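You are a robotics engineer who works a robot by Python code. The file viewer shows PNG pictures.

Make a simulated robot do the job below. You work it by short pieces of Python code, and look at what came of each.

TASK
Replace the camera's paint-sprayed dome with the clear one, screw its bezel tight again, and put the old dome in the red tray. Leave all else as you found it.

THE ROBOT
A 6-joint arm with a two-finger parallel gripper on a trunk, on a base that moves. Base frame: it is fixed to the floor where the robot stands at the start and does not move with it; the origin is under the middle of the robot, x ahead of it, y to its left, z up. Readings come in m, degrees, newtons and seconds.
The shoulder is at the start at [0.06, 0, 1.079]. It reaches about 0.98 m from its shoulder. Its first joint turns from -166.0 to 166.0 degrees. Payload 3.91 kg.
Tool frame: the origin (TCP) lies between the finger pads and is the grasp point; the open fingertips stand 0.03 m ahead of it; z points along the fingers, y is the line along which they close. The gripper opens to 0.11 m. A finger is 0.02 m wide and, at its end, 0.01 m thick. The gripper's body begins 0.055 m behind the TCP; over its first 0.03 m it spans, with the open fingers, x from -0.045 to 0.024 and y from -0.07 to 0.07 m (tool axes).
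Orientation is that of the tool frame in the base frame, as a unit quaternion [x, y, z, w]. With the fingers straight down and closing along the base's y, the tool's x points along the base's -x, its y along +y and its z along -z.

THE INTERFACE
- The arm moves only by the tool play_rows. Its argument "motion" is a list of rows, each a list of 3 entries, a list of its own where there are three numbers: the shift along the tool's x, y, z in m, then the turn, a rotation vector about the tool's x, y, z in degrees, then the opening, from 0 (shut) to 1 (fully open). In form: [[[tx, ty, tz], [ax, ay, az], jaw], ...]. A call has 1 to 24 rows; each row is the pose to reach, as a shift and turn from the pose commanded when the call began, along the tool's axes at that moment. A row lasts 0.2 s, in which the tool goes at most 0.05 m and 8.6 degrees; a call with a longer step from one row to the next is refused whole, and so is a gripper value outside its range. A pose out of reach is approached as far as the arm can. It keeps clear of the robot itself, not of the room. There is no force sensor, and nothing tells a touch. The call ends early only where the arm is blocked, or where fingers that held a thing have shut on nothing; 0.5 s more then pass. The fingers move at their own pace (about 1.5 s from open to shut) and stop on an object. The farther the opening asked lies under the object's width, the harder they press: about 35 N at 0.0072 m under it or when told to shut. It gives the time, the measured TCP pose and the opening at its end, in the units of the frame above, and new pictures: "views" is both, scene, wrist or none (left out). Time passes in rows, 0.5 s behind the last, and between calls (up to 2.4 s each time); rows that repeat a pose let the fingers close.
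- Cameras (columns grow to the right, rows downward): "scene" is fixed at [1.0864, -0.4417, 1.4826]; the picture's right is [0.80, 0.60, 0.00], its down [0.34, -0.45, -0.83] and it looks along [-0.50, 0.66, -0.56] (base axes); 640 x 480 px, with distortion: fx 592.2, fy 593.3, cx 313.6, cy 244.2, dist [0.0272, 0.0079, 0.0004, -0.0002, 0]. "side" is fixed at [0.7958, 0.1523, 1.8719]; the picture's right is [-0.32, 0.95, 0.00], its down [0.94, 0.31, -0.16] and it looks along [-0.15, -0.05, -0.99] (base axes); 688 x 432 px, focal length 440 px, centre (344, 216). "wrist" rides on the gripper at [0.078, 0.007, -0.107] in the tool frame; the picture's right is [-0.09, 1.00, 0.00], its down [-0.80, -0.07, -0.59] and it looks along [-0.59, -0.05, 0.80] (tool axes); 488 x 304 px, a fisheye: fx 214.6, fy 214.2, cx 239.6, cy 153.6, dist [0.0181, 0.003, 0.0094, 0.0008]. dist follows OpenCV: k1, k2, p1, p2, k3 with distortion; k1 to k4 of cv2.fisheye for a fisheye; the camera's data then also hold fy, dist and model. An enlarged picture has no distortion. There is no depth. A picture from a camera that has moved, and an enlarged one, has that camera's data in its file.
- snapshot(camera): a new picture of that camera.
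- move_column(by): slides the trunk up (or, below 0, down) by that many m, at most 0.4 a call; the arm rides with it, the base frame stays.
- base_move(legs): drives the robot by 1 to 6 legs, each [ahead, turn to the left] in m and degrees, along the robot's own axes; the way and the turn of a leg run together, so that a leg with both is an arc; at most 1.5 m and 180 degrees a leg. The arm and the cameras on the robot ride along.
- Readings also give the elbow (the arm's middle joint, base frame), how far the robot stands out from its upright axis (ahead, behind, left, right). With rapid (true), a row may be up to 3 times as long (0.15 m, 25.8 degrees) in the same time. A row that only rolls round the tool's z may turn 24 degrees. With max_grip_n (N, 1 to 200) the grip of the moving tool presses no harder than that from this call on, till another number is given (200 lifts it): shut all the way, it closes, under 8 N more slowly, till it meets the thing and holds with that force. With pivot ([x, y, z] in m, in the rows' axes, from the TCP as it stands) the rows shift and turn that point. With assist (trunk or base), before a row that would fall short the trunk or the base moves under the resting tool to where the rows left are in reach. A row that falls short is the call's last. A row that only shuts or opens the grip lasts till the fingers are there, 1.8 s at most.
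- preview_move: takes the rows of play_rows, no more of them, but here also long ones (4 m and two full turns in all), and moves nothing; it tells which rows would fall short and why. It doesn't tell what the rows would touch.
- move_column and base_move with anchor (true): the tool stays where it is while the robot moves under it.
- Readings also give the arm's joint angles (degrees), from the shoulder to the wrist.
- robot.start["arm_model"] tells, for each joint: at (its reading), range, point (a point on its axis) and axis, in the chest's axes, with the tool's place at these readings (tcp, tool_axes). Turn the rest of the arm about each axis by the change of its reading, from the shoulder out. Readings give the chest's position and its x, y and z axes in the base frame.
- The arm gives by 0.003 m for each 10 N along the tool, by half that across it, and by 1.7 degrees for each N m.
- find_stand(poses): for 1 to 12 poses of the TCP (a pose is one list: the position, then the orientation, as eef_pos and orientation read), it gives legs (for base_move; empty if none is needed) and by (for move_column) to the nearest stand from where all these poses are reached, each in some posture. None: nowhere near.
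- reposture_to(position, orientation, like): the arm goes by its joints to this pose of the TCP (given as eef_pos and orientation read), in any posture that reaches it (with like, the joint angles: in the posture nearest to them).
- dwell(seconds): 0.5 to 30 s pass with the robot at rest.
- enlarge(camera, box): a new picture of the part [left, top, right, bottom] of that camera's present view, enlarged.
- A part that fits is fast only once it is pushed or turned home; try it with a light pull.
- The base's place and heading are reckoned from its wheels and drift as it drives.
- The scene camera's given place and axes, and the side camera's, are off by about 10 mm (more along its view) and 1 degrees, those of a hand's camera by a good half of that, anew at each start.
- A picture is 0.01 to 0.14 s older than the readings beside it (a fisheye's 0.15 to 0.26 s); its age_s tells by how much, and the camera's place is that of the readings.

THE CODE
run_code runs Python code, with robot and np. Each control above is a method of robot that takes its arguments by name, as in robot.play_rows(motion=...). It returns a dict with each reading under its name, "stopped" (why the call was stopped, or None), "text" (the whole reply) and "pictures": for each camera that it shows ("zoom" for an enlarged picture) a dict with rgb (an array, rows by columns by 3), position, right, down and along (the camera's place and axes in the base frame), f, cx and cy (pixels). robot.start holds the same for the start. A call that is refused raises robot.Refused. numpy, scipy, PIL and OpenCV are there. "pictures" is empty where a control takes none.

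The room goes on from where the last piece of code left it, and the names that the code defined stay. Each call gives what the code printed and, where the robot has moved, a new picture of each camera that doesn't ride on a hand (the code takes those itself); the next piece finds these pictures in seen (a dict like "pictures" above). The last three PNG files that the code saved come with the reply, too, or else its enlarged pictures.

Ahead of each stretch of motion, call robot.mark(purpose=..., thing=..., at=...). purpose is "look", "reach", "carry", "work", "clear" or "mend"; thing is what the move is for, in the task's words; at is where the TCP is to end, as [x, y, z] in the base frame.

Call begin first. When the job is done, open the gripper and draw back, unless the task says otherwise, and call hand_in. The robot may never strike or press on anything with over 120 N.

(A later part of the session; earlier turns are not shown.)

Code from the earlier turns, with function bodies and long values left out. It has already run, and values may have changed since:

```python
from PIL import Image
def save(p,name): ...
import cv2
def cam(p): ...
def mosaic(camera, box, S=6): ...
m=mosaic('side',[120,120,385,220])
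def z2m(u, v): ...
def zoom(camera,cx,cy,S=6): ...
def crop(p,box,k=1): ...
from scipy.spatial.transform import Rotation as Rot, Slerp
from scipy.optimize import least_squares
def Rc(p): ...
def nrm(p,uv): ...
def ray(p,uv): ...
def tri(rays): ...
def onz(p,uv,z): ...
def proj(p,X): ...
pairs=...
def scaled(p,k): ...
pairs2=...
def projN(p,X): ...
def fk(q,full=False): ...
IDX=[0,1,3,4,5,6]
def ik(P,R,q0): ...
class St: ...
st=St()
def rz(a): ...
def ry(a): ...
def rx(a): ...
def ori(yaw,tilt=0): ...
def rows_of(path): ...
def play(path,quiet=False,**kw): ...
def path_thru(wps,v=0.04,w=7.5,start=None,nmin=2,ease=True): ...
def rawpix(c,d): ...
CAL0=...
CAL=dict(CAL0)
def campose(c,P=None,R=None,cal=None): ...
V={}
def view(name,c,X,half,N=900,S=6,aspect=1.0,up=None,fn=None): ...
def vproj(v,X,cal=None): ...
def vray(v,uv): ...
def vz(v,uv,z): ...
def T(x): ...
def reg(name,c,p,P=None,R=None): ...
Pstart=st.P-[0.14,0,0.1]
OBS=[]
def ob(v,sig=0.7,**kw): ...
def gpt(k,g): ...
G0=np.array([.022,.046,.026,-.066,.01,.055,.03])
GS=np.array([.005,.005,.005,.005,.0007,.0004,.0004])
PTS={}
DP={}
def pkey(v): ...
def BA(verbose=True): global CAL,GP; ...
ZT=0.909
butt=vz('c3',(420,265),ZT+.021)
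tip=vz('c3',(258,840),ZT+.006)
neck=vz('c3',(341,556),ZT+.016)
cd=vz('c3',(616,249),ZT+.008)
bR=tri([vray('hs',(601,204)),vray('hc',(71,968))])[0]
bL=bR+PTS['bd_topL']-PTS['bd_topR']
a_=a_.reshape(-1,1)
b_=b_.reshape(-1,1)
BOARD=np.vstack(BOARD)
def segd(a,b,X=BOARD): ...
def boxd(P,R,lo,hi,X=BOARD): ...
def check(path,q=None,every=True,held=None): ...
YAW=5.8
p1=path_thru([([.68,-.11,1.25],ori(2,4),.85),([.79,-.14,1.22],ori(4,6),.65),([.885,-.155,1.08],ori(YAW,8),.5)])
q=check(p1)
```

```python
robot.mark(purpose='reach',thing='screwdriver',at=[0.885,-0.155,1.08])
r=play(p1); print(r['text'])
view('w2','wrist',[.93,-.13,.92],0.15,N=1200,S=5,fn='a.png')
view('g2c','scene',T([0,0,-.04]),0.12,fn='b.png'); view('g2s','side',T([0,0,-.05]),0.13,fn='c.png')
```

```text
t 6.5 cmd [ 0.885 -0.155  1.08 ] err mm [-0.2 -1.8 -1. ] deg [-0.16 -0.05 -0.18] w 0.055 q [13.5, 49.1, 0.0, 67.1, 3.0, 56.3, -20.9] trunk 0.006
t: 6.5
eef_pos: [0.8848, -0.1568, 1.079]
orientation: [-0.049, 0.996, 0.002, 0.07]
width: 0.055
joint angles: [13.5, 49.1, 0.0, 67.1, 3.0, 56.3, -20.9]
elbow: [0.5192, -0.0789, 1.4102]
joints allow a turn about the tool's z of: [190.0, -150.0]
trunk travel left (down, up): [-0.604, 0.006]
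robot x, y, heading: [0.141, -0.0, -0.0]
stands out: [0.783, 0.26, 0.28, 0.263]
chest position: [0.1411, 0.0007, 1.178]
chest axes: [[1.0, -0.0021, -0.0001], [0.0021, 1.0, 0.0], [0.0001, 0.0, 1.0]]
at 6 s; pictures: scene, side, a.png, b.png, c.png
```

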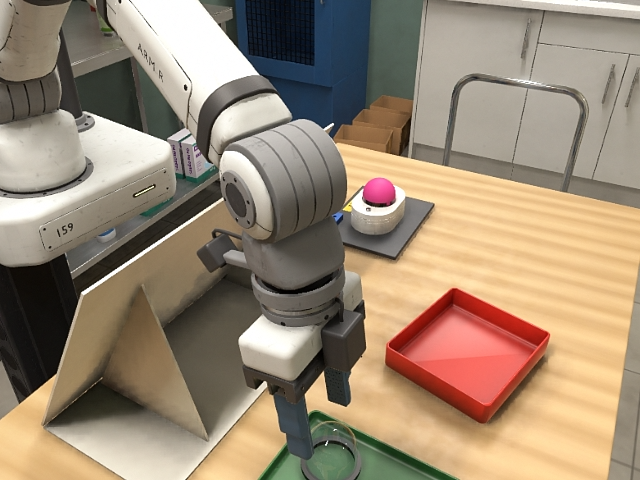

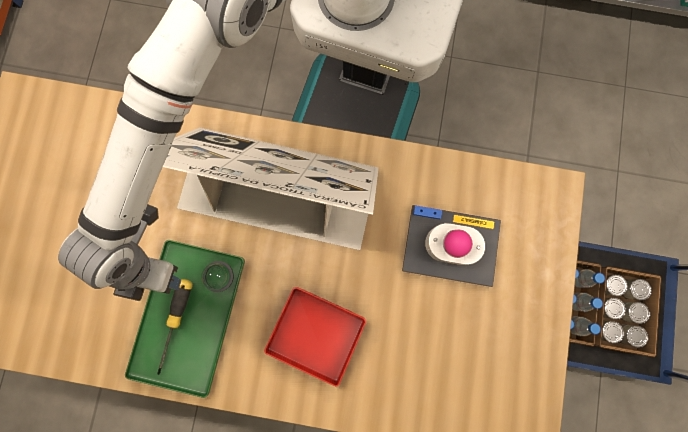

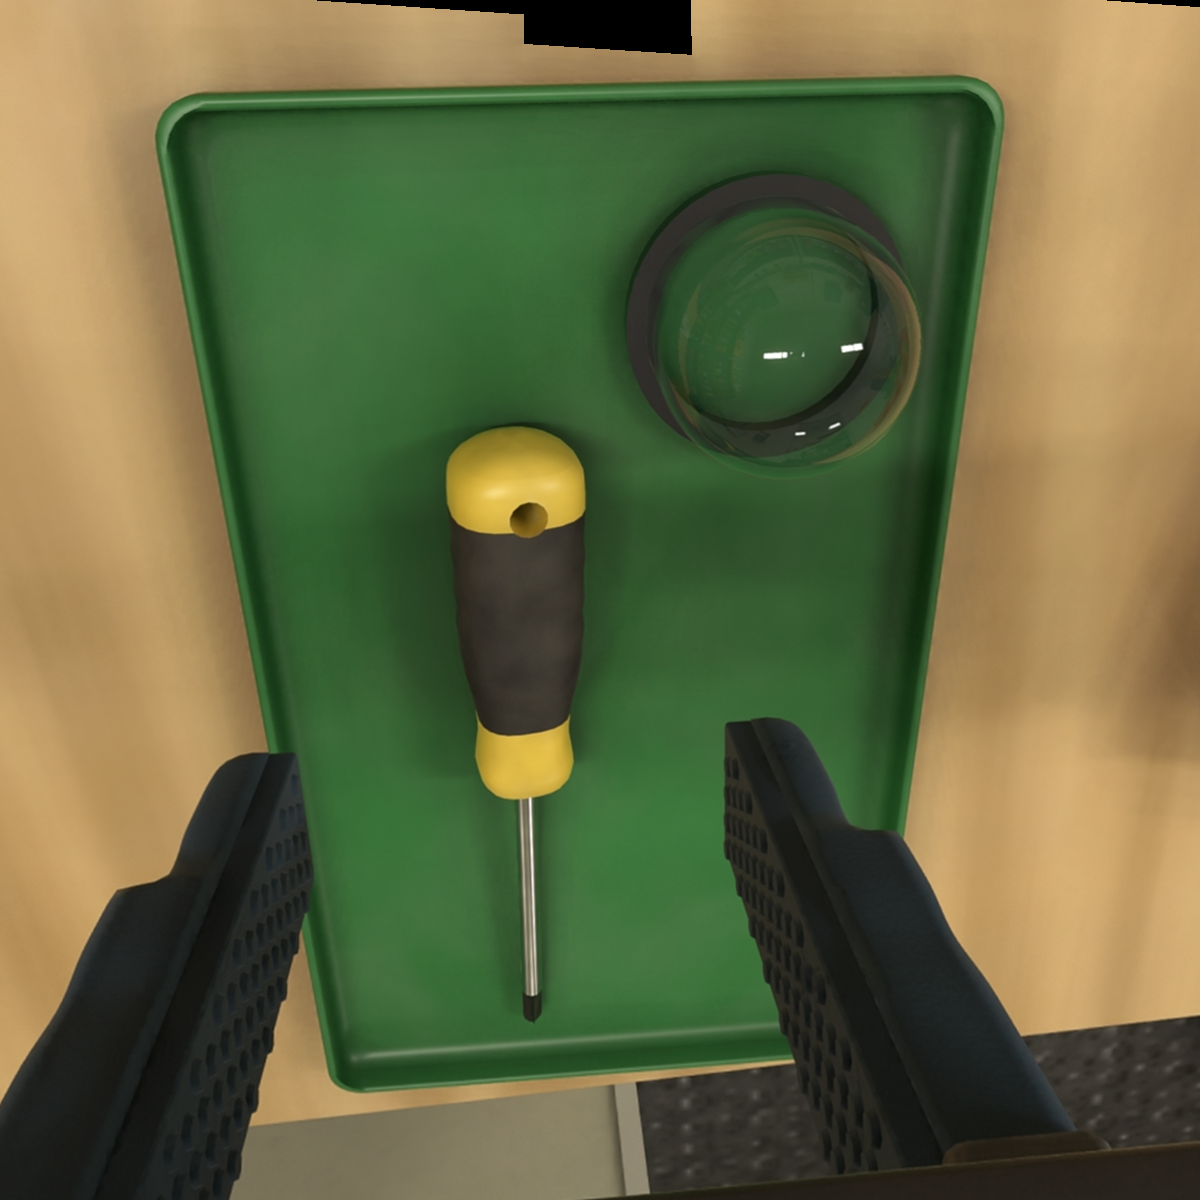

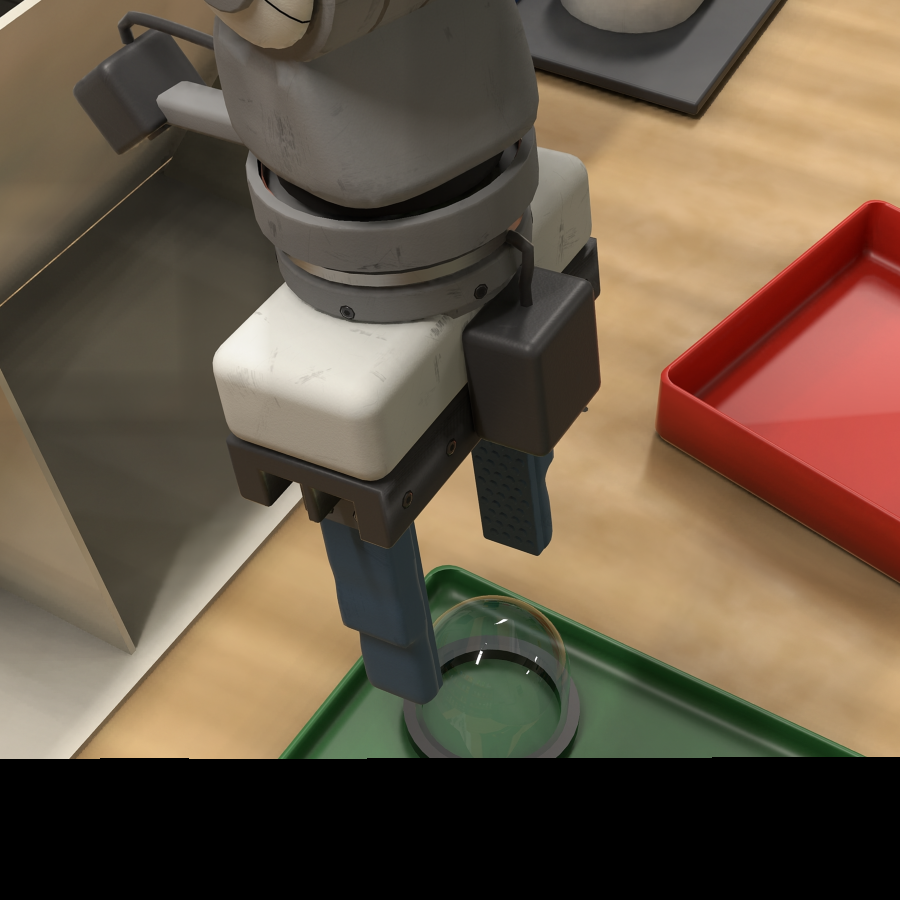

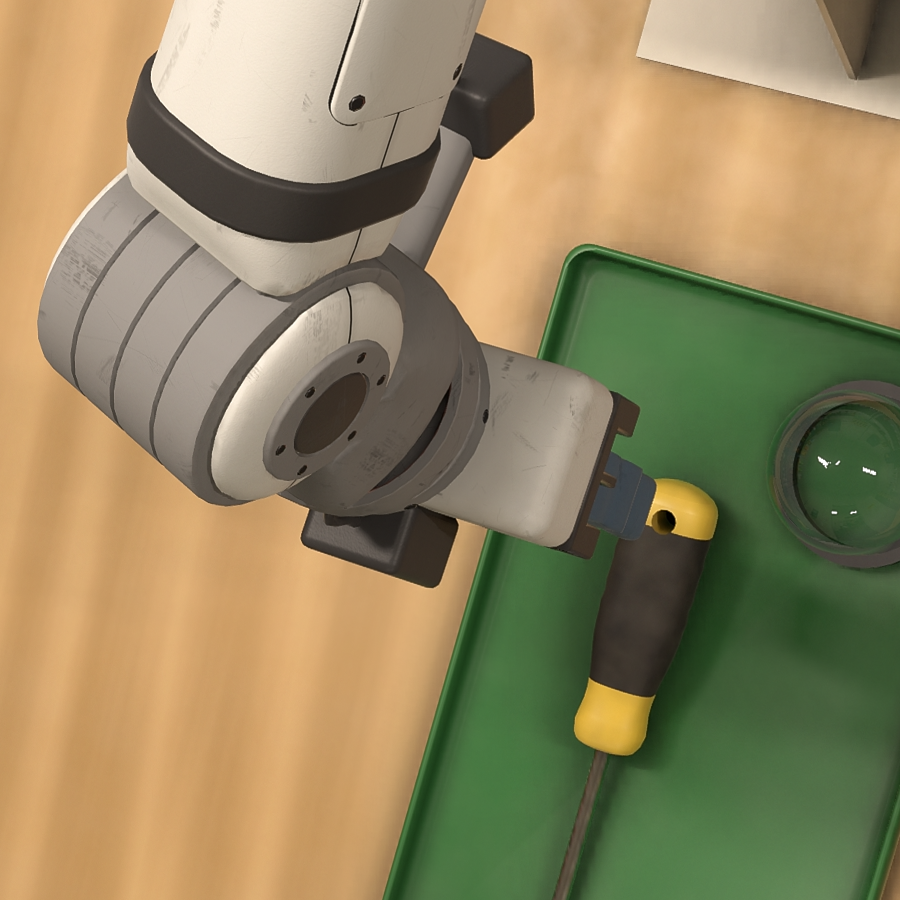

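```python
import inspect
def gpt(k,g):
    if k[1]=='t':
        wd=g[5] if len(k)==4 else g[5]-.055+float(k[5:])/20000
        return np.array([g[4]*(1 if k[2]=='p' else -1),wd*(1 if k[3]=='p' else -1),g[6]])
    return np.array([g[0]*(1 if k[1]=='p' else -1),[-g[1],-g[2],g[2],g[1]][int(k[2])-1],g[3]])
ob('c3',.7,sdhole=(406,309),sdtip=(259,840)); ob('w2',1,sdhole=(528.5,520),sdtip=(532.5,1022)); ob('w2',2,Gtpm_550=(296,753),Gtpp_550=(725,722))
ob('g2c',1,Gm1=(408,499),Gm2=(452,447),Hf1=(347,313),Hf2=(481,291)); ob('g2c',2,Gtpp_550=(484,537),Gtmp_550=(538,556))
ob('gc0',1,Hf1=(71,382),Hf2=(211,382),Hf3=(323,343)); ob('g1s',1,Hf3=(370,457),Hf4=(465,356)); ob('g2s',1,Hf4=(486,416)); ob('gs0',1,Hf3=(310,86),Hf4=(374,20))
BA()
def circ(c,r,n=[0,0,1],N=72):
    n=np.array(n,float); n/=np.linalg.norm(n); a=np.cross(n,[0.3,1,0.1]); a/=np.linalg.norm(a); b=np.cross(n,a); t=np.linspace(0,2*np.pi,N)[:,None]
    return np.array(c)+r*(np.cos(t)*a+np.sin(t)*b)
def overlay(vn,curves,fn,k=1,box=None):
    v=V[vn]; im=cv2.resize(v['rgb'],None,fx=k,fy=k,interpolation=cv2.INTER_CUBIC).copy()
    for i,c in enumerate(curves):
        uv=np.atleast_2d(vproj(v,c))*k-.5; col=[(255,0,0),(0,255,255),(255,0,255),(255,255,0)][i%4]
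        for p in uv: cv2.circle(im,tuple(np.round(p*16).astype(int).tolist()),14 if len(uv)>1 else 30,col,-1,cv2.LINE_AA,4)
    if box: im=im[box[1]*k:box[3]*k,box[0]*k:box[2]*k]
    if fn: Image.fromarray(im).save(fn)
    return im
def fitcirc(ob_,c0,r0,fixz=None):
    def f(x):
        z=x[2] if fixz is None else fixz
        return np.r_[[np.linalg.norm(vz(v,uv,z)[:2]-x[:2])-x[3] for v,l in ob_.items() for uv in l],1e-4*(x[2]-z)]*1e3
    s=least_squares(f,np.r_[c0,r0]); return s.x,np.round(s.fun,2)
print(fitcirc({'w2':[(627,320),(775,173),(665,228),(860,205),(650,405)],'c3':[(616,155.5),(709,249),(616,342),(524,249)]},[.855,-.096,.917],.033))
```

```text
rms 0.5041115478554745 G [ 0.0235  0.0457  0.025  -0.0641  0.0096  0.0556  0.03  ]
side [-7.99  6.25  1.63  0.79 -0.35 -0.08] sd [1.37 1.49 1.5  0.12 0.1  0.09]
scene [ 2.98  9.27 -9.53  0.26  0.21 -0.12] sd [0.92 1.   1.33 0.09 0.1  0.08]
wrist [ 1.99 -3.44  0.27 -0.4   0.06  0.13] sd [0.35 0.15 0.55 0.06 0.12 0.08]
 pose [ 0.5511 -0.0716  1.247 ] [ 0.03 -0.07 -0.18] [-0.01  0.02 -0.01]
 pose [ 0.4111 -0.0716  1.147 ] [-1.52 -0.08  0.27] [ 0.09  0.08 -0.05]
 pose [ 0.885 -0.155  1.08 ] [0.03 0.03 0.18] [-0.    0.02 -0.01]
Hf1 [-0.0041 -0.0318 -0.1055] [0.6 0.4 0.6]
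Hf2 [-0.0296 -0.0124 -0.1056] [0.6 0.4 0.6]
Hf3 [-0.0256  0.0194 -0.1057] [0.4 0.2 0.6]
Hf4 [ 0.0051  0.0295 -0.1011] [0.6 0.6 1.5]
b1 [0.5757 0.2641 0.9242] [0.8 1.1 1.2]
b2 [0.5669 0.3231 0.9241] [0.9 1.3 1.3]
b3 [0.5861 0.3257 0.9246] [0.8 1.3 1.3]
b4 [0.5951 0.2672 0.9243] [0.8 1.1 1.2]
bd_baseL [0.7056 0.1803 0.9038] [0.9 1.1 1.4]
bd_topL [0.6658 0.1761 1.1641] [0.8 0.8 0.9]
bd_topR [ 0.7075 -0.2402  1.1637] [0.7 0.5 0.7]
h1 [0.5832 0.2801 0.9246] [0.8 1.2 1.3]
h2 [0.5786 0.3097 0.9246] [0.8 1.2 1.3]
k1 [0.6635 0.1752 1.1672] [0.6 0.7 0.9]
k2 [0.6492 0.165  1.1403] [0.6 0.8 1. ]
k3 [0.5196 0.1525 0.9128] [1.  1.1 2.3]
k4 [ 0.5587 -0.2463  0.9104] [1.  1.4 3.1]
lab1 [0.5659 0.3529 0.9127] [0.9 1.4 1.4]
lab2 [0.5525 0.4416 0.913 ] [1.  1.6 1.5]
lab3 [0.5683 0.4441 0.9138] [1.  1.6 1.5]
lab4 [0.582  0.3554 0.9134] [0.9 1.4 1.4]
screwA [0.639  0.3228 0.9559] [0.8 1.2 1.2]
screwB [0.6249 0.4134 0.9553] [0.9 1.5 1.5]
sdhole [ 0.8995 -0.1494  0.9371] [0.8 0.5 1.6]
sdtip [ 1.0886 -0.1387  0.9114] [1.2 0.7 1.5]
stL [0.7025 0.0985 0.9021] [0.8 1.  1.4]
stR [ 0.7282 -0.1541  0.9028] [0.8 0.7 1.3]
tab [0.3729 0.6115 0.9011] [1.9 2.8 2.5]
(array([ 0.859 , -0.0948,  0.9097,  0.0331]), array([-0.17, -0.01, -0.27, -0.65,  0.28,  0.65,  0.4 , -0.15, -0.09,  0.  ]))
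at 6 s; pictures: none, as the robot has not moved
```

```python
OBS[:]=[o for o in OBS if o[1]!='Hf4']; BA(False)
ZT=0.901
sd_butt,e=tri([vray('c3',(420,265)),vray('w2',(515,426))]); print(sd_butt,e)
print('butt on z', vz('c3',(420,265),.921),vz('w2',(515,426),.921))
print('width',vz('w2',(446,480),.921),vz('w2',(585.5,478),.921))
print('neck',vz('w2',(525.5,799),.916),vz('c3',(341,556),.916))
print('tip',PTS['sdtip'],vz('w2',(532.5,1022),.907),vz('c3',(259,840),.907))
sd_butt=vz('w2',(515,426),.921); sd_tip=PTS['sdtip'].copy(); dd=sd_tip-sd_butt; Lsd=np.linalg.norm(dd); dd/=Lsd
YAW=np.degrees(np.arctan2(dd[1],dd[0])); a0=-np.degrees(np.arcsin(dd[2])); print(Lsd,YAW,a0)
gt=np.array([0,0,.018]); Lg=Lsd-.019
def arcpose(al,ph,j=0.0):
    Gp=sd_tip+Lg*rz(YAW)@np.array([-np.cos(np.radians(al)),0,np.sin(np.radians(al))]); R=ori(YAW,ph)
    return Gp-R@gt,R,j
Pg,Rg,_=arcpose(a0,8)
p2=path_thru([(Pg+[0,0,.06],Rg,.43),(Pg,Rg,.42)],v=.03)
q=check(p2)
cdome=np.array([.859,-.0948])
for zz in (.03,0,-.02):
    c=Pg+Rg@[.01,.023+.014,zz]; print(c,np.linalg.norm(c[:2]-cdome))
check([arcpose(a,8+(a-a0)/(50-a0)*32) for a in np.linspace(a0,50,8)],q)
```

```text
rms 0.43884455669648115 G [ 0.0234  0.0457  0.0251 -0.0641  0.0096  0.0556  0.03  ]
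side [-8.1   6.76  2.32  0.78 -0.37 -0.06] sd [1.38 1.52 1.51 0.12 0.1  0.09]
scene [ 2.82  8.92 -9.62  0.28  0.2  -0.15] sd [0.92 1.01 1.35 0.09 0.1  0.08]
wrist [ 2.02 -3.47  0.3  -0.4   0.03  0.12] sd [0.35 0.15 0.55 0.06 0.12 0.08]
 pose [ 0.5511 -0.0716  1.247 ] [ 0.08 -0.01 -0.14] [ 0.01  0.04 -0.01]
 pose [ 0.4111 -0.0716  1.147 ] [-1.64  0.1   0.27] [ 0.08  0.06 -0.04]
 pose [ 0.885 -0.155  1.08 ] [-0.01 -0.02  0.14] [-0.01 -0.01  0.01]
[ 0.8842 -0.1539  0.9226] [0.0018, 0.0018]
butt on z [ 0.8859 -0.1556  0.921 ] [ 0.8832 -0.1528  0.921 ]
width [ 0.8973 -0.1684  0.921 ] [ 0.8954 -0.1357  0.921 ]
neck [ 0.9948 -0.1453  0.916 ] [ 0.9896 -0.146   0.916 ]
tip [ 1.0893 -0.1386  0.911 ] [ 1.0936 -0.1383  0.907 ] [ 1.0906 -0.1399  0.907 ]
0.20683345993227617 3.9411418264649662 2.7748370617366613
[ 0.888 -0.154  1.07 ] [ 13.  50.  67.   3.  56. -21.] fore,wrist,upper,hand,held,ik [0.168 0.174 0.291 0.074 1.    0.   ]
[ 0.893 -0.153  1.048] [ 13.  52.  66.   3.  54. -20.] fore,wrist,upper,hand,held,ik [0.154 0.176 0.275 0.078 1.    0.   ]
[ 0.898 -0.152  1.02 ] [ 13.  55.  65.   3.  52. -19.] fore,wrist,upper,hand,held,ik [0.136 0.177 0.256 0.089 1.    0.   ]
[ 0.9   -0.152  0.992] [ 13.  57.  65.   3.  50. -19.] fore,wrist,upper,hand,held,ik [0.119 0.175 0.24  0.101 1.    0.   ]
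[ 0.9   -0.152  0.964] [ 13.  60.  65.   3.  47. -19.] fore,wrist,upper,hand,held,ik [0.101 0.173 0.224 0.093 1.    0.   ]
[ 0.9   -0.152  0.945] [ 13.  61.  65.   3.  46. -19.] fore,wrist,upper,hand,held,ik [0.09  0.174 0.213 0.088 1.    0.   ]
[ 0.9   -0.152  0.938] [ 13.  62.  65.   3.  45. -19.] fore,wrist,upper,hand,held,ik [0.086 0.175 0.209 0.086 1.    0.   ]
n 7 min clear [0.086 0.173 0.209 0.074 1.   ] ik 0.0 qmin [ 13.  50.  65.   3.  45. -21.] qmax [ 13.  62.  67.   3.  56. -19.]
[ 0.8914 -0.1152  0.9068] 0.038290614013345554
[ 0.8873 -0.1155  0.9365] 0.03500359756716885
[ 0.8845 -0.1157  0.9563] 0.03292427891529311
[ 0.9   -0.152  0.938] [ 13.  62.  65.   3.  45. -19.] fore,wrist,upper,hand,held,ik [0.086 0.175 0.209 0.086 1.    0.   ]
[ 0.901 -0.152  0.96 ] [ 13.  58.  70.   6.  40. -21.] fore,wrist,upper,hand,held,ik [0.094 0.158 0.235 0.086 1.    0.   ]
[ 0.904 -0.151  0.981] [ 14.  55.  73.   9.  35. -24.] fore,wrist,upper,hand,held,ik [0.1   0.146 0.257 0.087 1.    0.   ]
[ 0.91  -0.151  1.001] [ 14.  53.  76.  13.  31. -27.] fore,wrist,upper,hand,held,ik [0.105 0.138 0.274 0.089 1.    0.   ]
[ 0.919 -0.15   1.02 ] [ 14.  51.  78.  17.  28. -31.] fore,wrist,upper,hand,held,ik [0.11  0.134 0.287 0.093 1.    0.   ]
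[ 0.93  -0.15   1.038] [ 14.  49.  78.  23.  24. -36.] fore,wrist,upper,hand,held,ik [0.115 0.134 0.296 0.1   1.    0.   ]
[ 0.942 -0.149  1.054] [ 14.  49.  78.  30.  21. -43.] fore,wrist,upper,hand,held,ik [0.12  0.136 0.3   0.109 1.    0.   ]
[ 0.957 -0.148  1.069] [ 14.  49.  78.  38.  19. -51.] fore,wrist,upper,hand,held,ik [0.123 0.14  0.301 0.118 1.    0.   ]
n 8 min clear [0.086 0.134 0.209 0.086 1.   ] ik 0.0 qmin [ 13.  49.  65.   3.  19. -51.] qmax [ 14.  62.  78.  38.  45. -19.]
at 6 s; pictures: none, as the robot has not moved
```

```python
robot.mark(purpose='reach',thing='screwdriver',at=Pg.tolist())
p2=path_thru([(Pg+[0,0,.06],Rg,.41),(Pg+[0,0,.001],Rg,.40)],v=.03)
r=play(p2)
view('w3','wrist',[.92,-.15,.92],0.09,N=1100,S=4,fn='a.png'); view('g3s','side',[.96,-.15,.93],0.14,fn='b.png'); view('g3c','scene',T([0,0,-.08]),0.1,fn='c.png')
```

```text
t 8.3 cmd [ 0.8997 -0.1517  0.9389] err mm [-0.5 -1.1  0.1] deg [-0.03  0.08 -0.27] w 0.0448 q [12.9, 61.7, 0.0, 65.3, 3.0, 45.4, -18.7] trunk 0.006
at 8 s; pictures: scene, side, a.png, b.png, c.png
```

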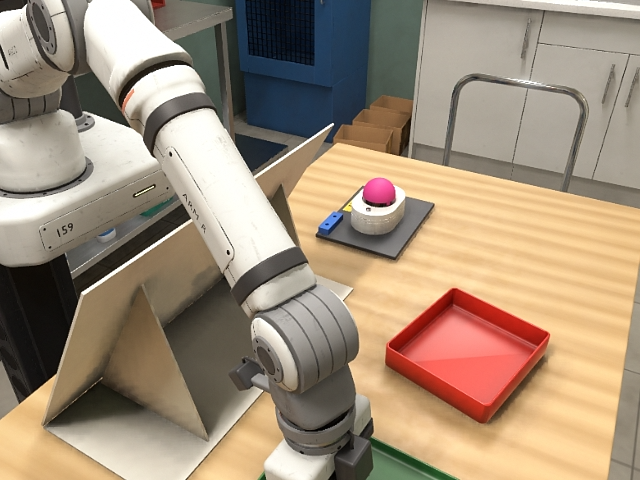

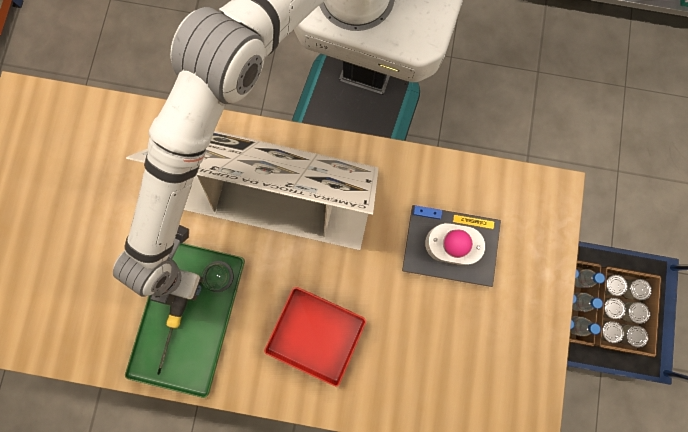

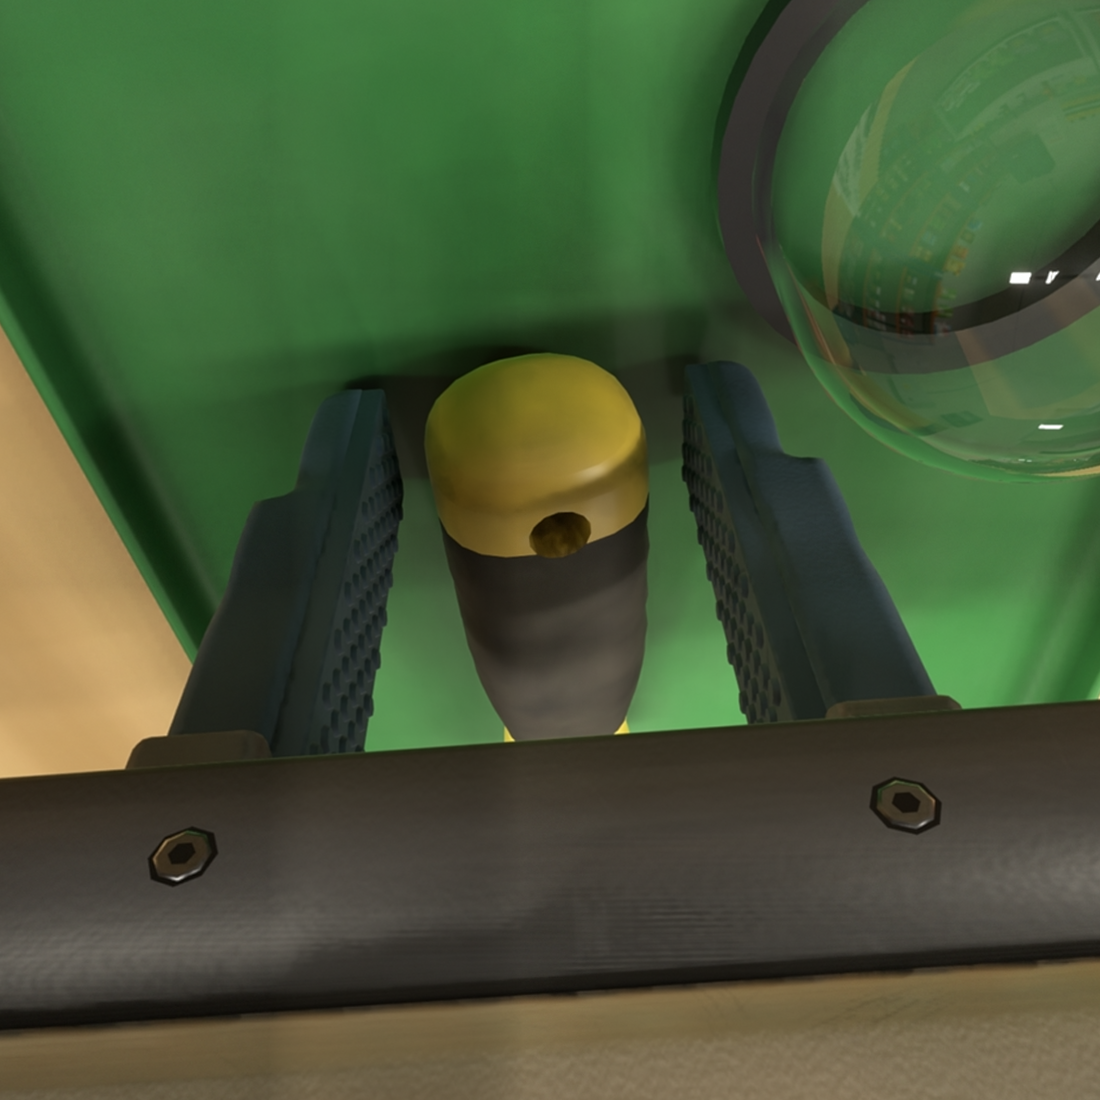

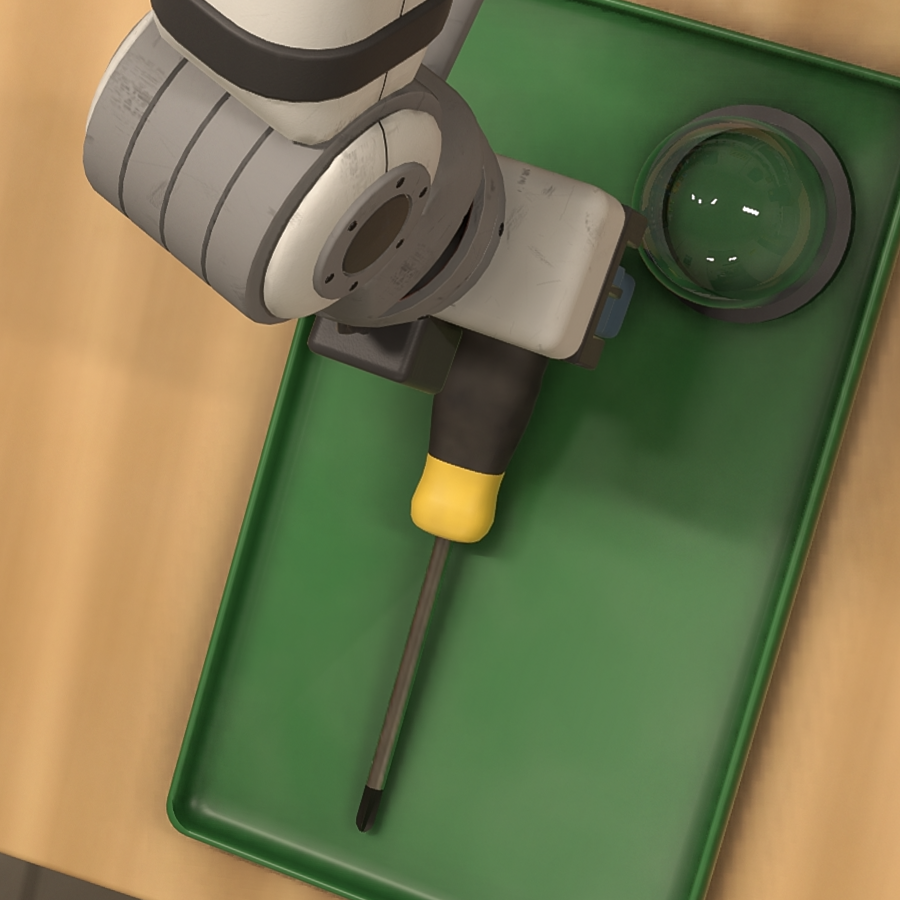

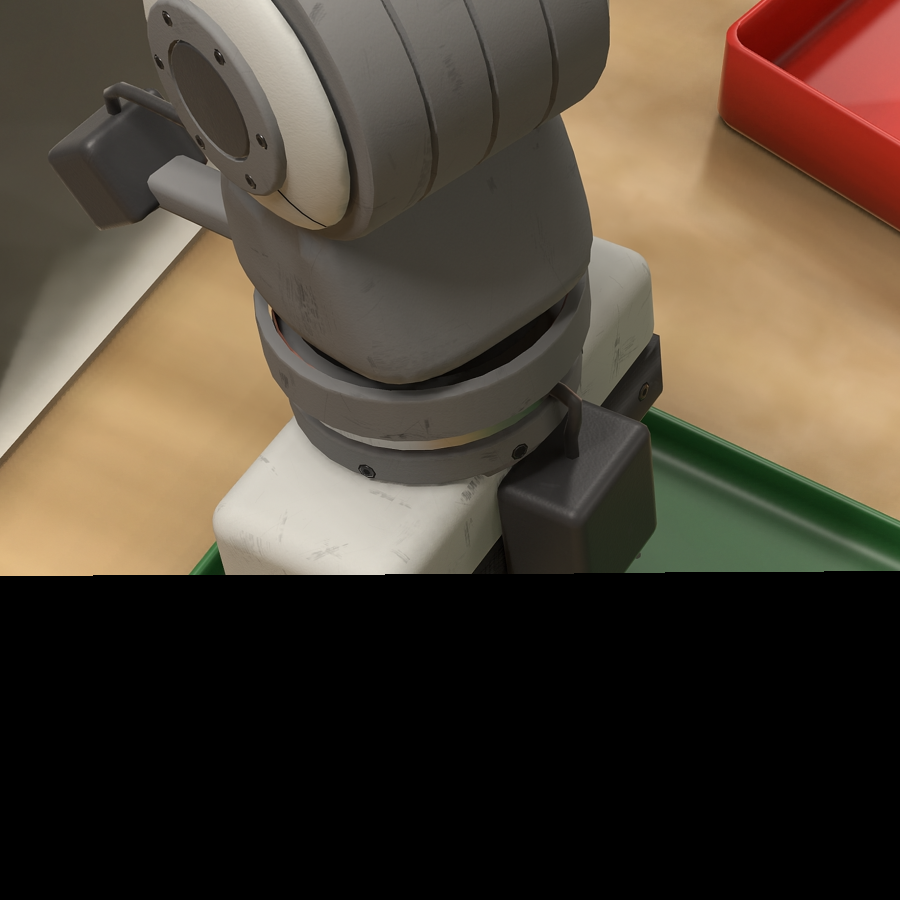

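```python
ob('w3',1.2,sdhole=(560,534.5),Gp2=(183,856),Gp3=(906,805)); ob('w3',2,Gtpm_448=(385,389),Gtpp_448=(684,364))
ob('g3c',1,Hf1=(367,470.5),Hf2=(519,451.5),Gm4=(644,392)); BA(False)
print(PTS['sdhole'],PTS['sdtip'],st.R.T@(PTS['sdhole']-st.P))
robot.mark(purpose='reach',thing='screwdriver',at=st.P.tolist())
r=play([(st.P,st.R,0.0)],max_grip_n=1.3)
```

```text
rms 0.44607708218807135 G [ 0.0234  0.0458  0.0251 -0.0643  0.0096  0.0557  0.03  ]
side [-7.66  6.62  3.73  0.82 -0.37 -0.09] sd [1.31 1.41 1.26 0.09 0.09 0.09]
scene [ 3.47  8.16 -8.42  0.25  0.14 -0.16] sd [0.92 0.88 1.19 0.09 0.09 0.08]
wrist [ 2.13 -3.48  0.04 -0.41  0.04  0.12] sd [0.34 0.12 0.52 0.05 0.11 0.07]
 pose [ 0.5511 -0.0716  1.247 ] [-0.02 -0.06 -0.15] [-0.    0.05 -0.  ]
 pose [ 0.4111 -0.0716  1.147 ] [-2.11  0.12 -0.18] [ 0.08  0.07 -0.03]
 pose [ 0.885 -0.155  1.08 ] [ 0.57 -0.02 -0.1 ] [ 0.02 -0.01 -0.01]
 pose [ 0.8997 -0.1517  0.9389] [-0.41  0.05  0.29] [-0.03 -0.03 -0.02]
[ 0.9004 -0.1493  0.9364] [ 1.0901 -0.1386  0.9107] [-0.0005  0.0023  0.0026]
t 9.5 cmd [ 0.8997 -0.1517  0.9389] err mm [ 0.  -1.6 -0. ] deg [-0.03  0.08 -0.27] w 0.0327 q [12.9, 61.8, 0.0, 65.2, 3.1, 45.5, -18.8] trunk 0.006
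at 10 s; pictures: scene, side
```

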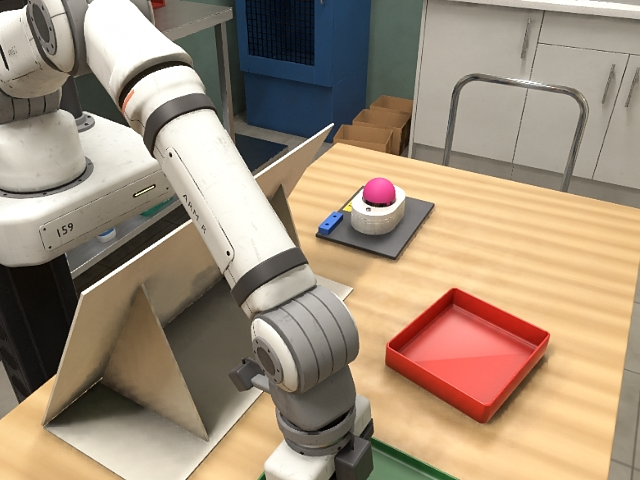

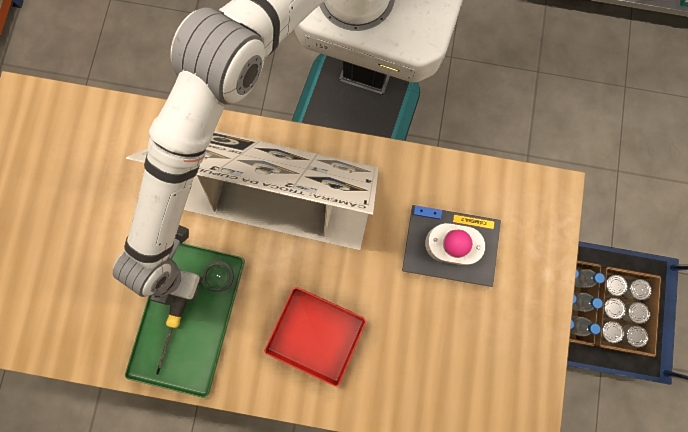

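```python
def arcp(a):
    P,R,j=arcpose(a,8+(a-a0)/(50-a0)*32); return P+[0,0,.001],R,j
pa=[arcp(a) for a in (4,7,11,15,18,19)]
robot.mark(purpose='carry',thing='screwdriver',at=pa[-1][0].tolist())
r=play(pa)
view('w4','wrist',T([-.02,0,.02]),0.08,N=900,S=3,fn='a.png'); view('g4s','side',[.96,-.15,.93],0.14,fn='b.png')
```

```text
t 11.1 cmd [ 0.9063 -0.1512  0.9902] err mm [ 0.2 -0.4 -2.5] deg [ 0.05  0.22 -0.1 ] w 0.0322 q [13.7, 53.9, 0.0, 74.6, 10.1, 33.9, -25.1] trunk 0.006
at 11 s; pictures: scene, side, a.png, b.png
```

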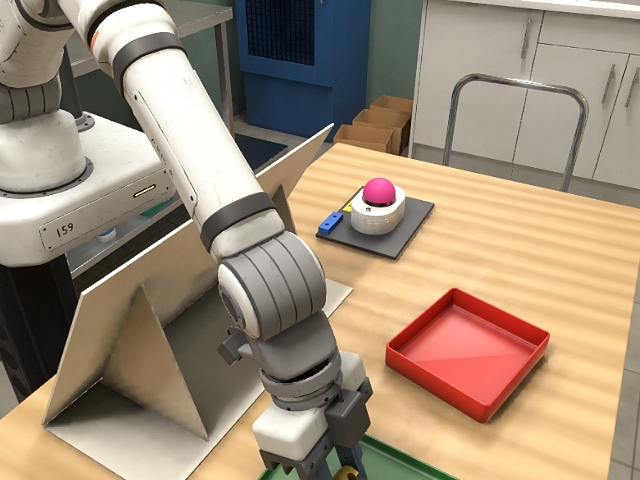

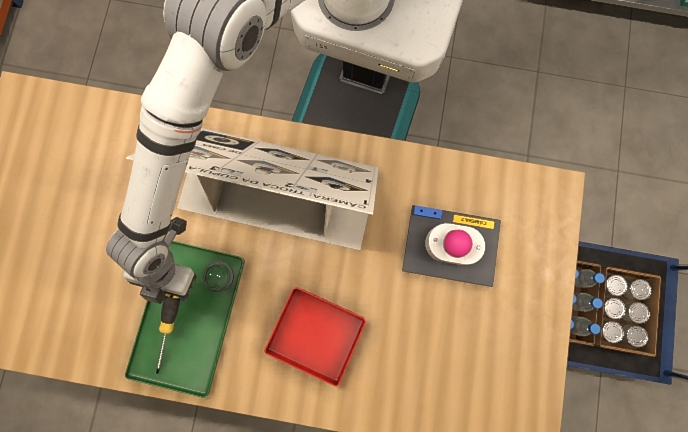

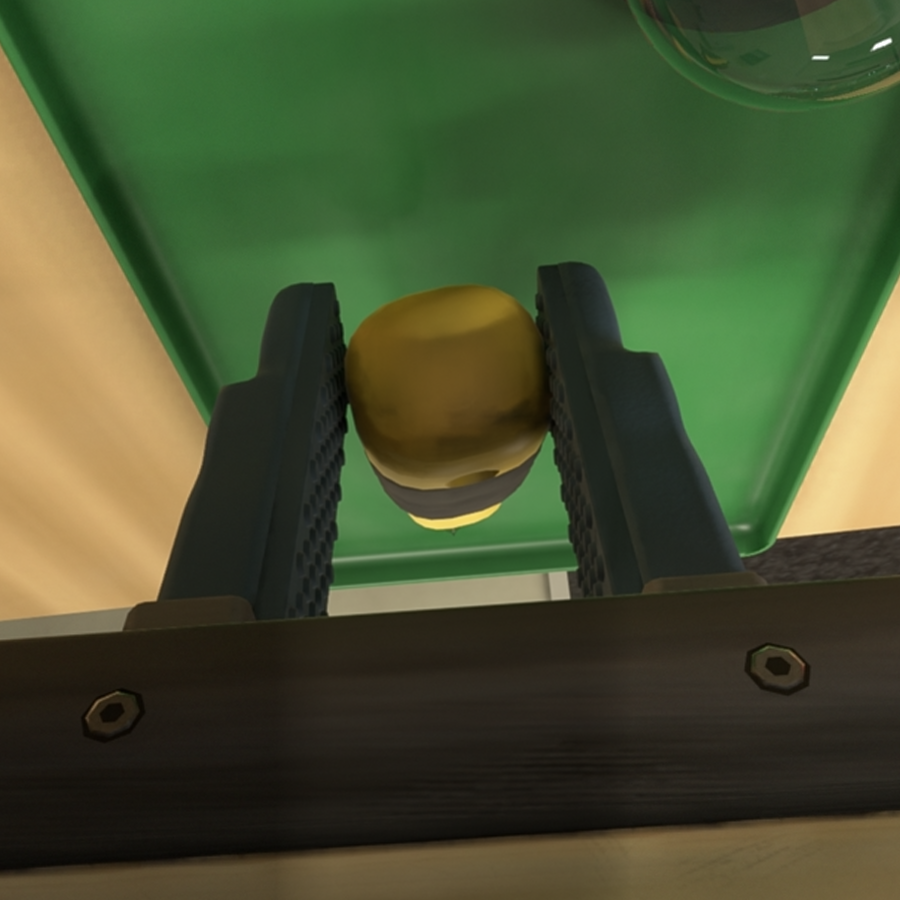

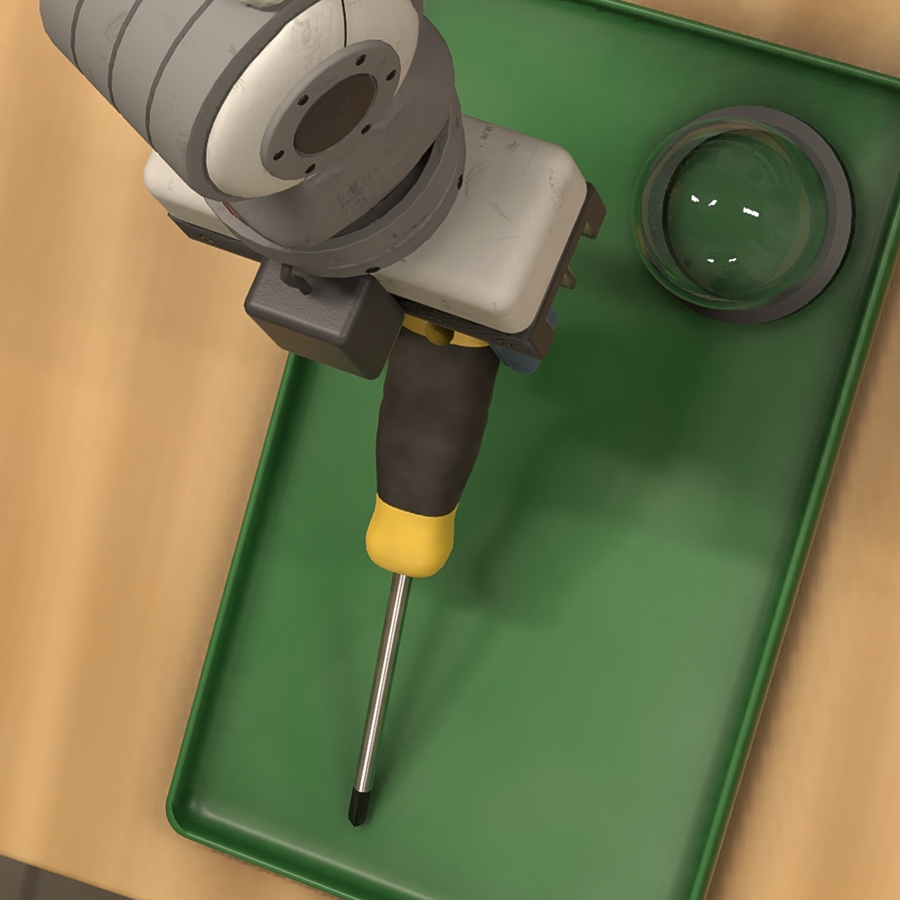

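```python
tp,e=tri([vray('w4',(454,535)),vray('g4s',(357,827))]); hl,e2=tri([vray('w4',(472,479)),vray('g4s',(440,332))])
def toT(X): return st.R.T@(np.array(X)-st.P)
print(tp,e,toT(tp),hl,e2,toT(hl))
th=toT(hl); tt=toT(tp); u=(tt-th); u/=np.linalg.norm(u); ang=np.arcsin(.0165/np.linalg.norm(tt-th)); u=ry(-np.degrees(ang))@u
print('axis pt at hole',tt-u*np.sqrt(np.linalg.norm(tt-th)**2-.0165**2))
```

```text
[ 1.0888 -0.1415  0.9127] [0.0016, 0.0016] [-0.1475 -0.0029  0.1327] [ 0.9184 -0.1463  0.9915] [0.0007, 0.0007] [-0.0121  0.0041  0.0027]
axis pt at hole [-0.0018  0.0041  0.0156]
at 11 s; pictures: none, as the robot has not moved
```

```python
pa=[arcp(a) for a in (20.5,23.5,27,31,35,39,43,46,48.5,50)]
robot.mark(purpose='carry',thing='screwdriver',at=pa[-1][0].tolist())
r=play(pa)
view('w5','wrist',T([0,0,.07]),0.08,N=900,S=4,fn='a.png'); view('g5s','side',T([0,0,.06]),0.13,fn='b.png'); view('g5c','scene',T([0,0,0]),0.1,fn='c.png')
```

```text
t 13.6 cmd [ 0.9573 -0.1477  1.0697] err mm [ 0.9 -1.5 -2.2] deg [-0.13 -0.14 -0.21] w 0.0322 q [14.1, 48.6, 0.0, 77.9, 38.6, 18.5, -51.2] trunk 0.006
at 14 s; pictures: scene, side, a.png, b.png, c.png
```

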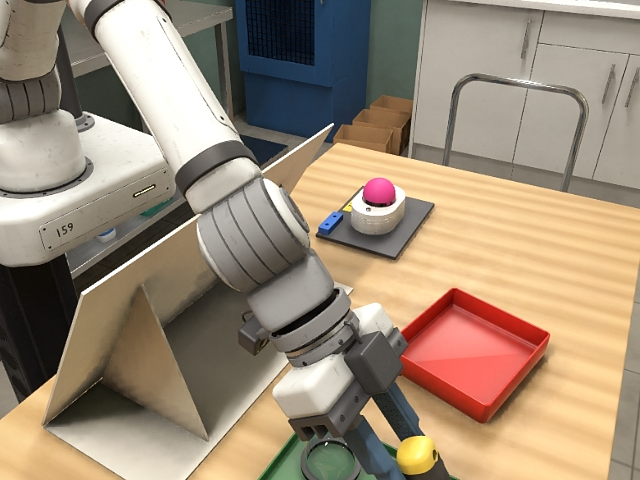

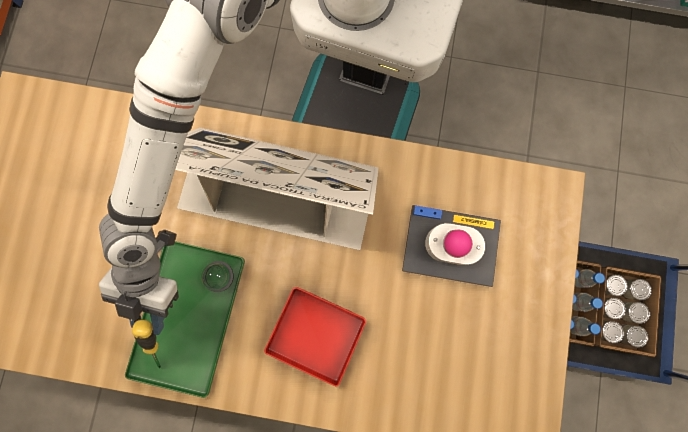

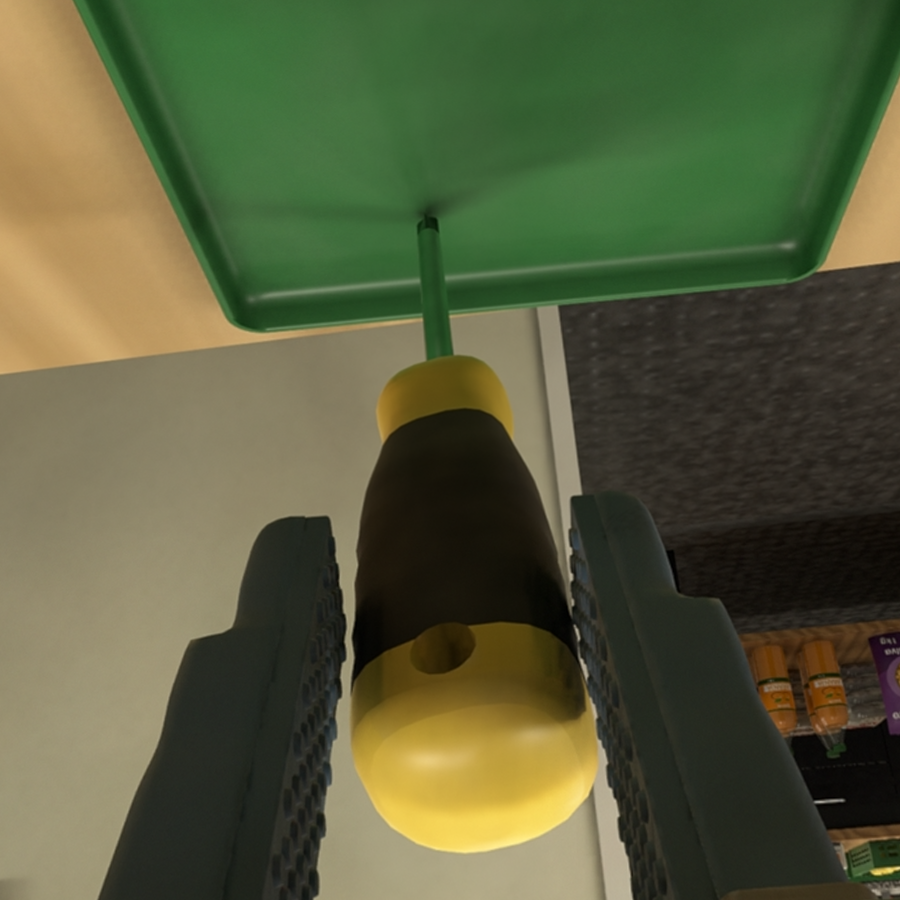

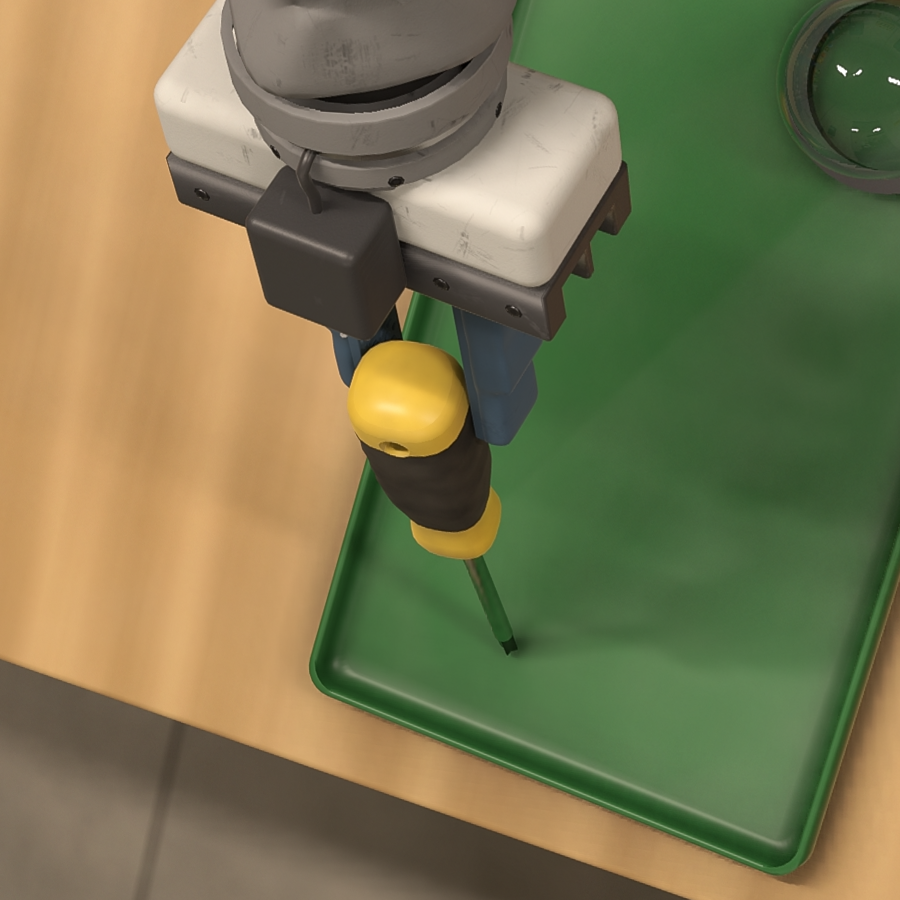

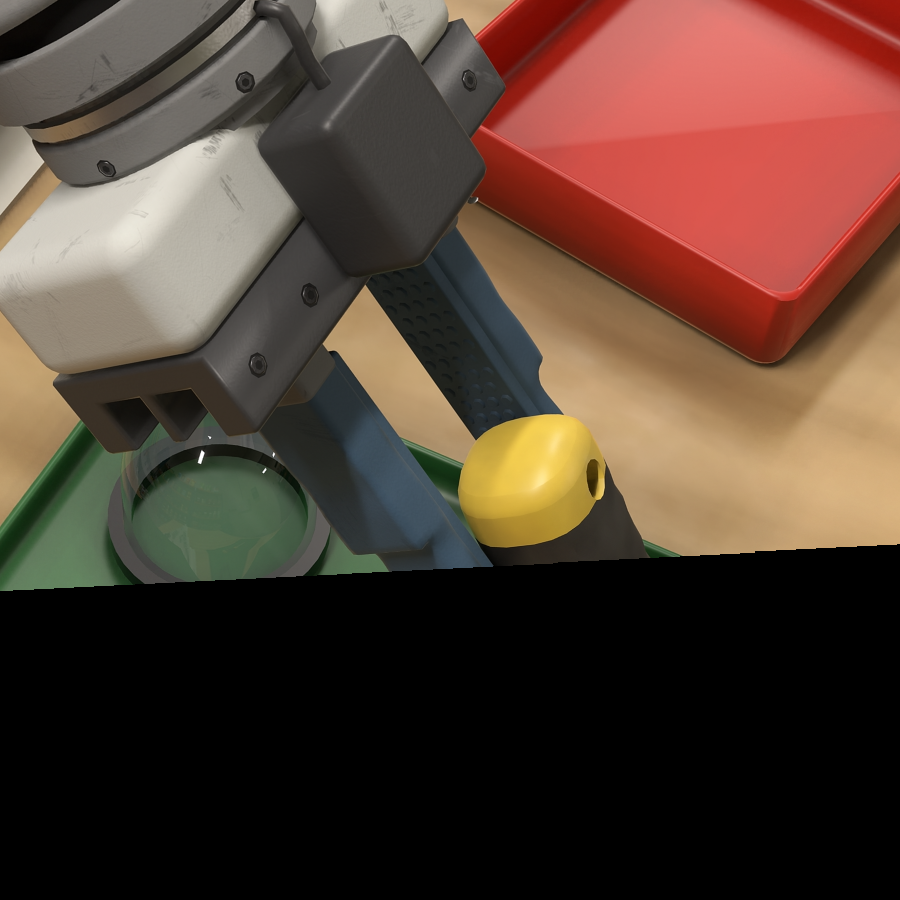

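```python
ob('g5c',1.2,Gm1=(258,364.5),Gm2=(310,294.5),Gm4=(469.5,80),Hf1=(106,168.5),Hf2=(245,82)); ob('g5s',1,Gm1=(202,193.5),Gm3=(441,283.5),Gm4=(513,311),Hf3=(396,181))
BA(False)
tp,e=tri([vray('w5',(427,214)),vray('g5s',(510,656))]); hl,e2=tri([vray('g5c',(596,480)),vray('g5s',(394,446))])
print(tp,e,toT(tp),hl,e2,toT(hl))
o,d=vray('w5',(443,648)); o=toT(o); d=st.R.T@d
for x in (0,.004,.008,.012): print(o+d*(x-o[0])/d[0])
```

```text
rms 0.44432613480034666 G [ 0.0233  0.0458  0.0252 -0.0644  0.0095  0.0557  0.0298]
side [-8.    7.05  4.85  0.81 -0.41 -0.07] sd [1.28 1.21 1.01 0.09 0.09 0.07]
scene [ 3.08  7.94 -7.58  0.25  0.08 -0.17] sd [0.73 0.74 1.05 0.08 0.08 0.06]
wrist [ 2.06 -3.49 -0.14 -0.41  0.04  0.11] sd [0.32 0.11 0.47 0.05 0.11 0.07]
 pose [ 0.5511 -0.0716  1.247 ] [-0.03 -0.1  -0.01] [0.   0.05 0.01]
 pose [ 0.4111 -0.0716  1.147 ] [-2.1   0.1  -0.16] [ 0.08  0.06 -0.  ]
 pose [ 0.885 -0.155  1.08 ] [0.66 0.   0.15] [-0.   -0.05 -0.01]
 pose [ 0.8997 -0.1517  0.9389] [-0.25  0.07  0.43] [-0.04 -0.02 -0.01]
 pose [ 0.9574 -0.1477  1.0697] [-0.17 -0.01 -0.64] [ 0.01 -0.02 -0.02]
[ 1.08   -0.1425  0.9036] [0.0001, 0.0001] [ 0.0127 -0.0032  0.2061] [ 0.9898 -0.1417  1.0765] [0.0004, 0.0004] [-0.0295  0.0037  0.0158]
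[ 0.     -0.002   0.0091]
[ 0.004  -0.0017  0.0033]
[ 0.008  -0.0015 -0.0025]
[ 0.012  -0.0012 -0.0083]
at 14 s; pictures: none, as the robot has not moved
```

```python
cpt=np.array([-.009,0,.027]); C=T(cpt)
pa=[]
for ph in (38.5,35,30.5,25.5,21,17.5,15.5,15):
    R=ori(YAW,ph); pa.append((C-R@cpt,R,0.))
check(pa,every=False); print(robot.preview_move(motion=rows_of(pa))['text'])
robot.mark(purpose='work',thing='screwdriver',at=pa[-1][0].tolist())
r=play(pa)
view('w6','wrist',T([-.01,0,.04]),0.075,N=900,S=4,fn='a.png'); view('g6s','side',T([0,0,.06]),0.13,fn='b.png'); view('g6c','scene',T([0,0,0]),0.1,fn='c.png')
for yy,a,b in [(480,446,585.5),(540,451,584),(620,456,583),(680,467,578)]:
    A=vz('w2',(a,yy),.92);B=vz('w2',(b,yy-2),.92); print((A+B)[0]/2-.8835,np.linalg.norm(A-B))
```

```text
n 8 min clear [0.129 0.146 0.224 0.114 1.   ] ik 0.0 qmin [ 12.  49.  48.   5.  21. -45.] qmax [ 14.  60.  77.  33.  59. -18.]
every row is in reach
t 15.7 cmd [ 0.9659 -0.1471  1.0785] err mm [ 0.6 -2.1 -1.8] deg [ 0.07  0.17 -0.12] w 0.0322 q [11.9, 59.8, 0.0, 47.2, 4.7, 58.8, -17.7] trunk 0.006
0.013333607155377236 0.03294368240824602
0.02902638037123839 0.032275530135623724
0.0513474587323115 0.03199606322624655
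0.06922780775350745 0.0287968309146339
at 16 s; pictures: scene, side, a.png, b.png, c.png
```

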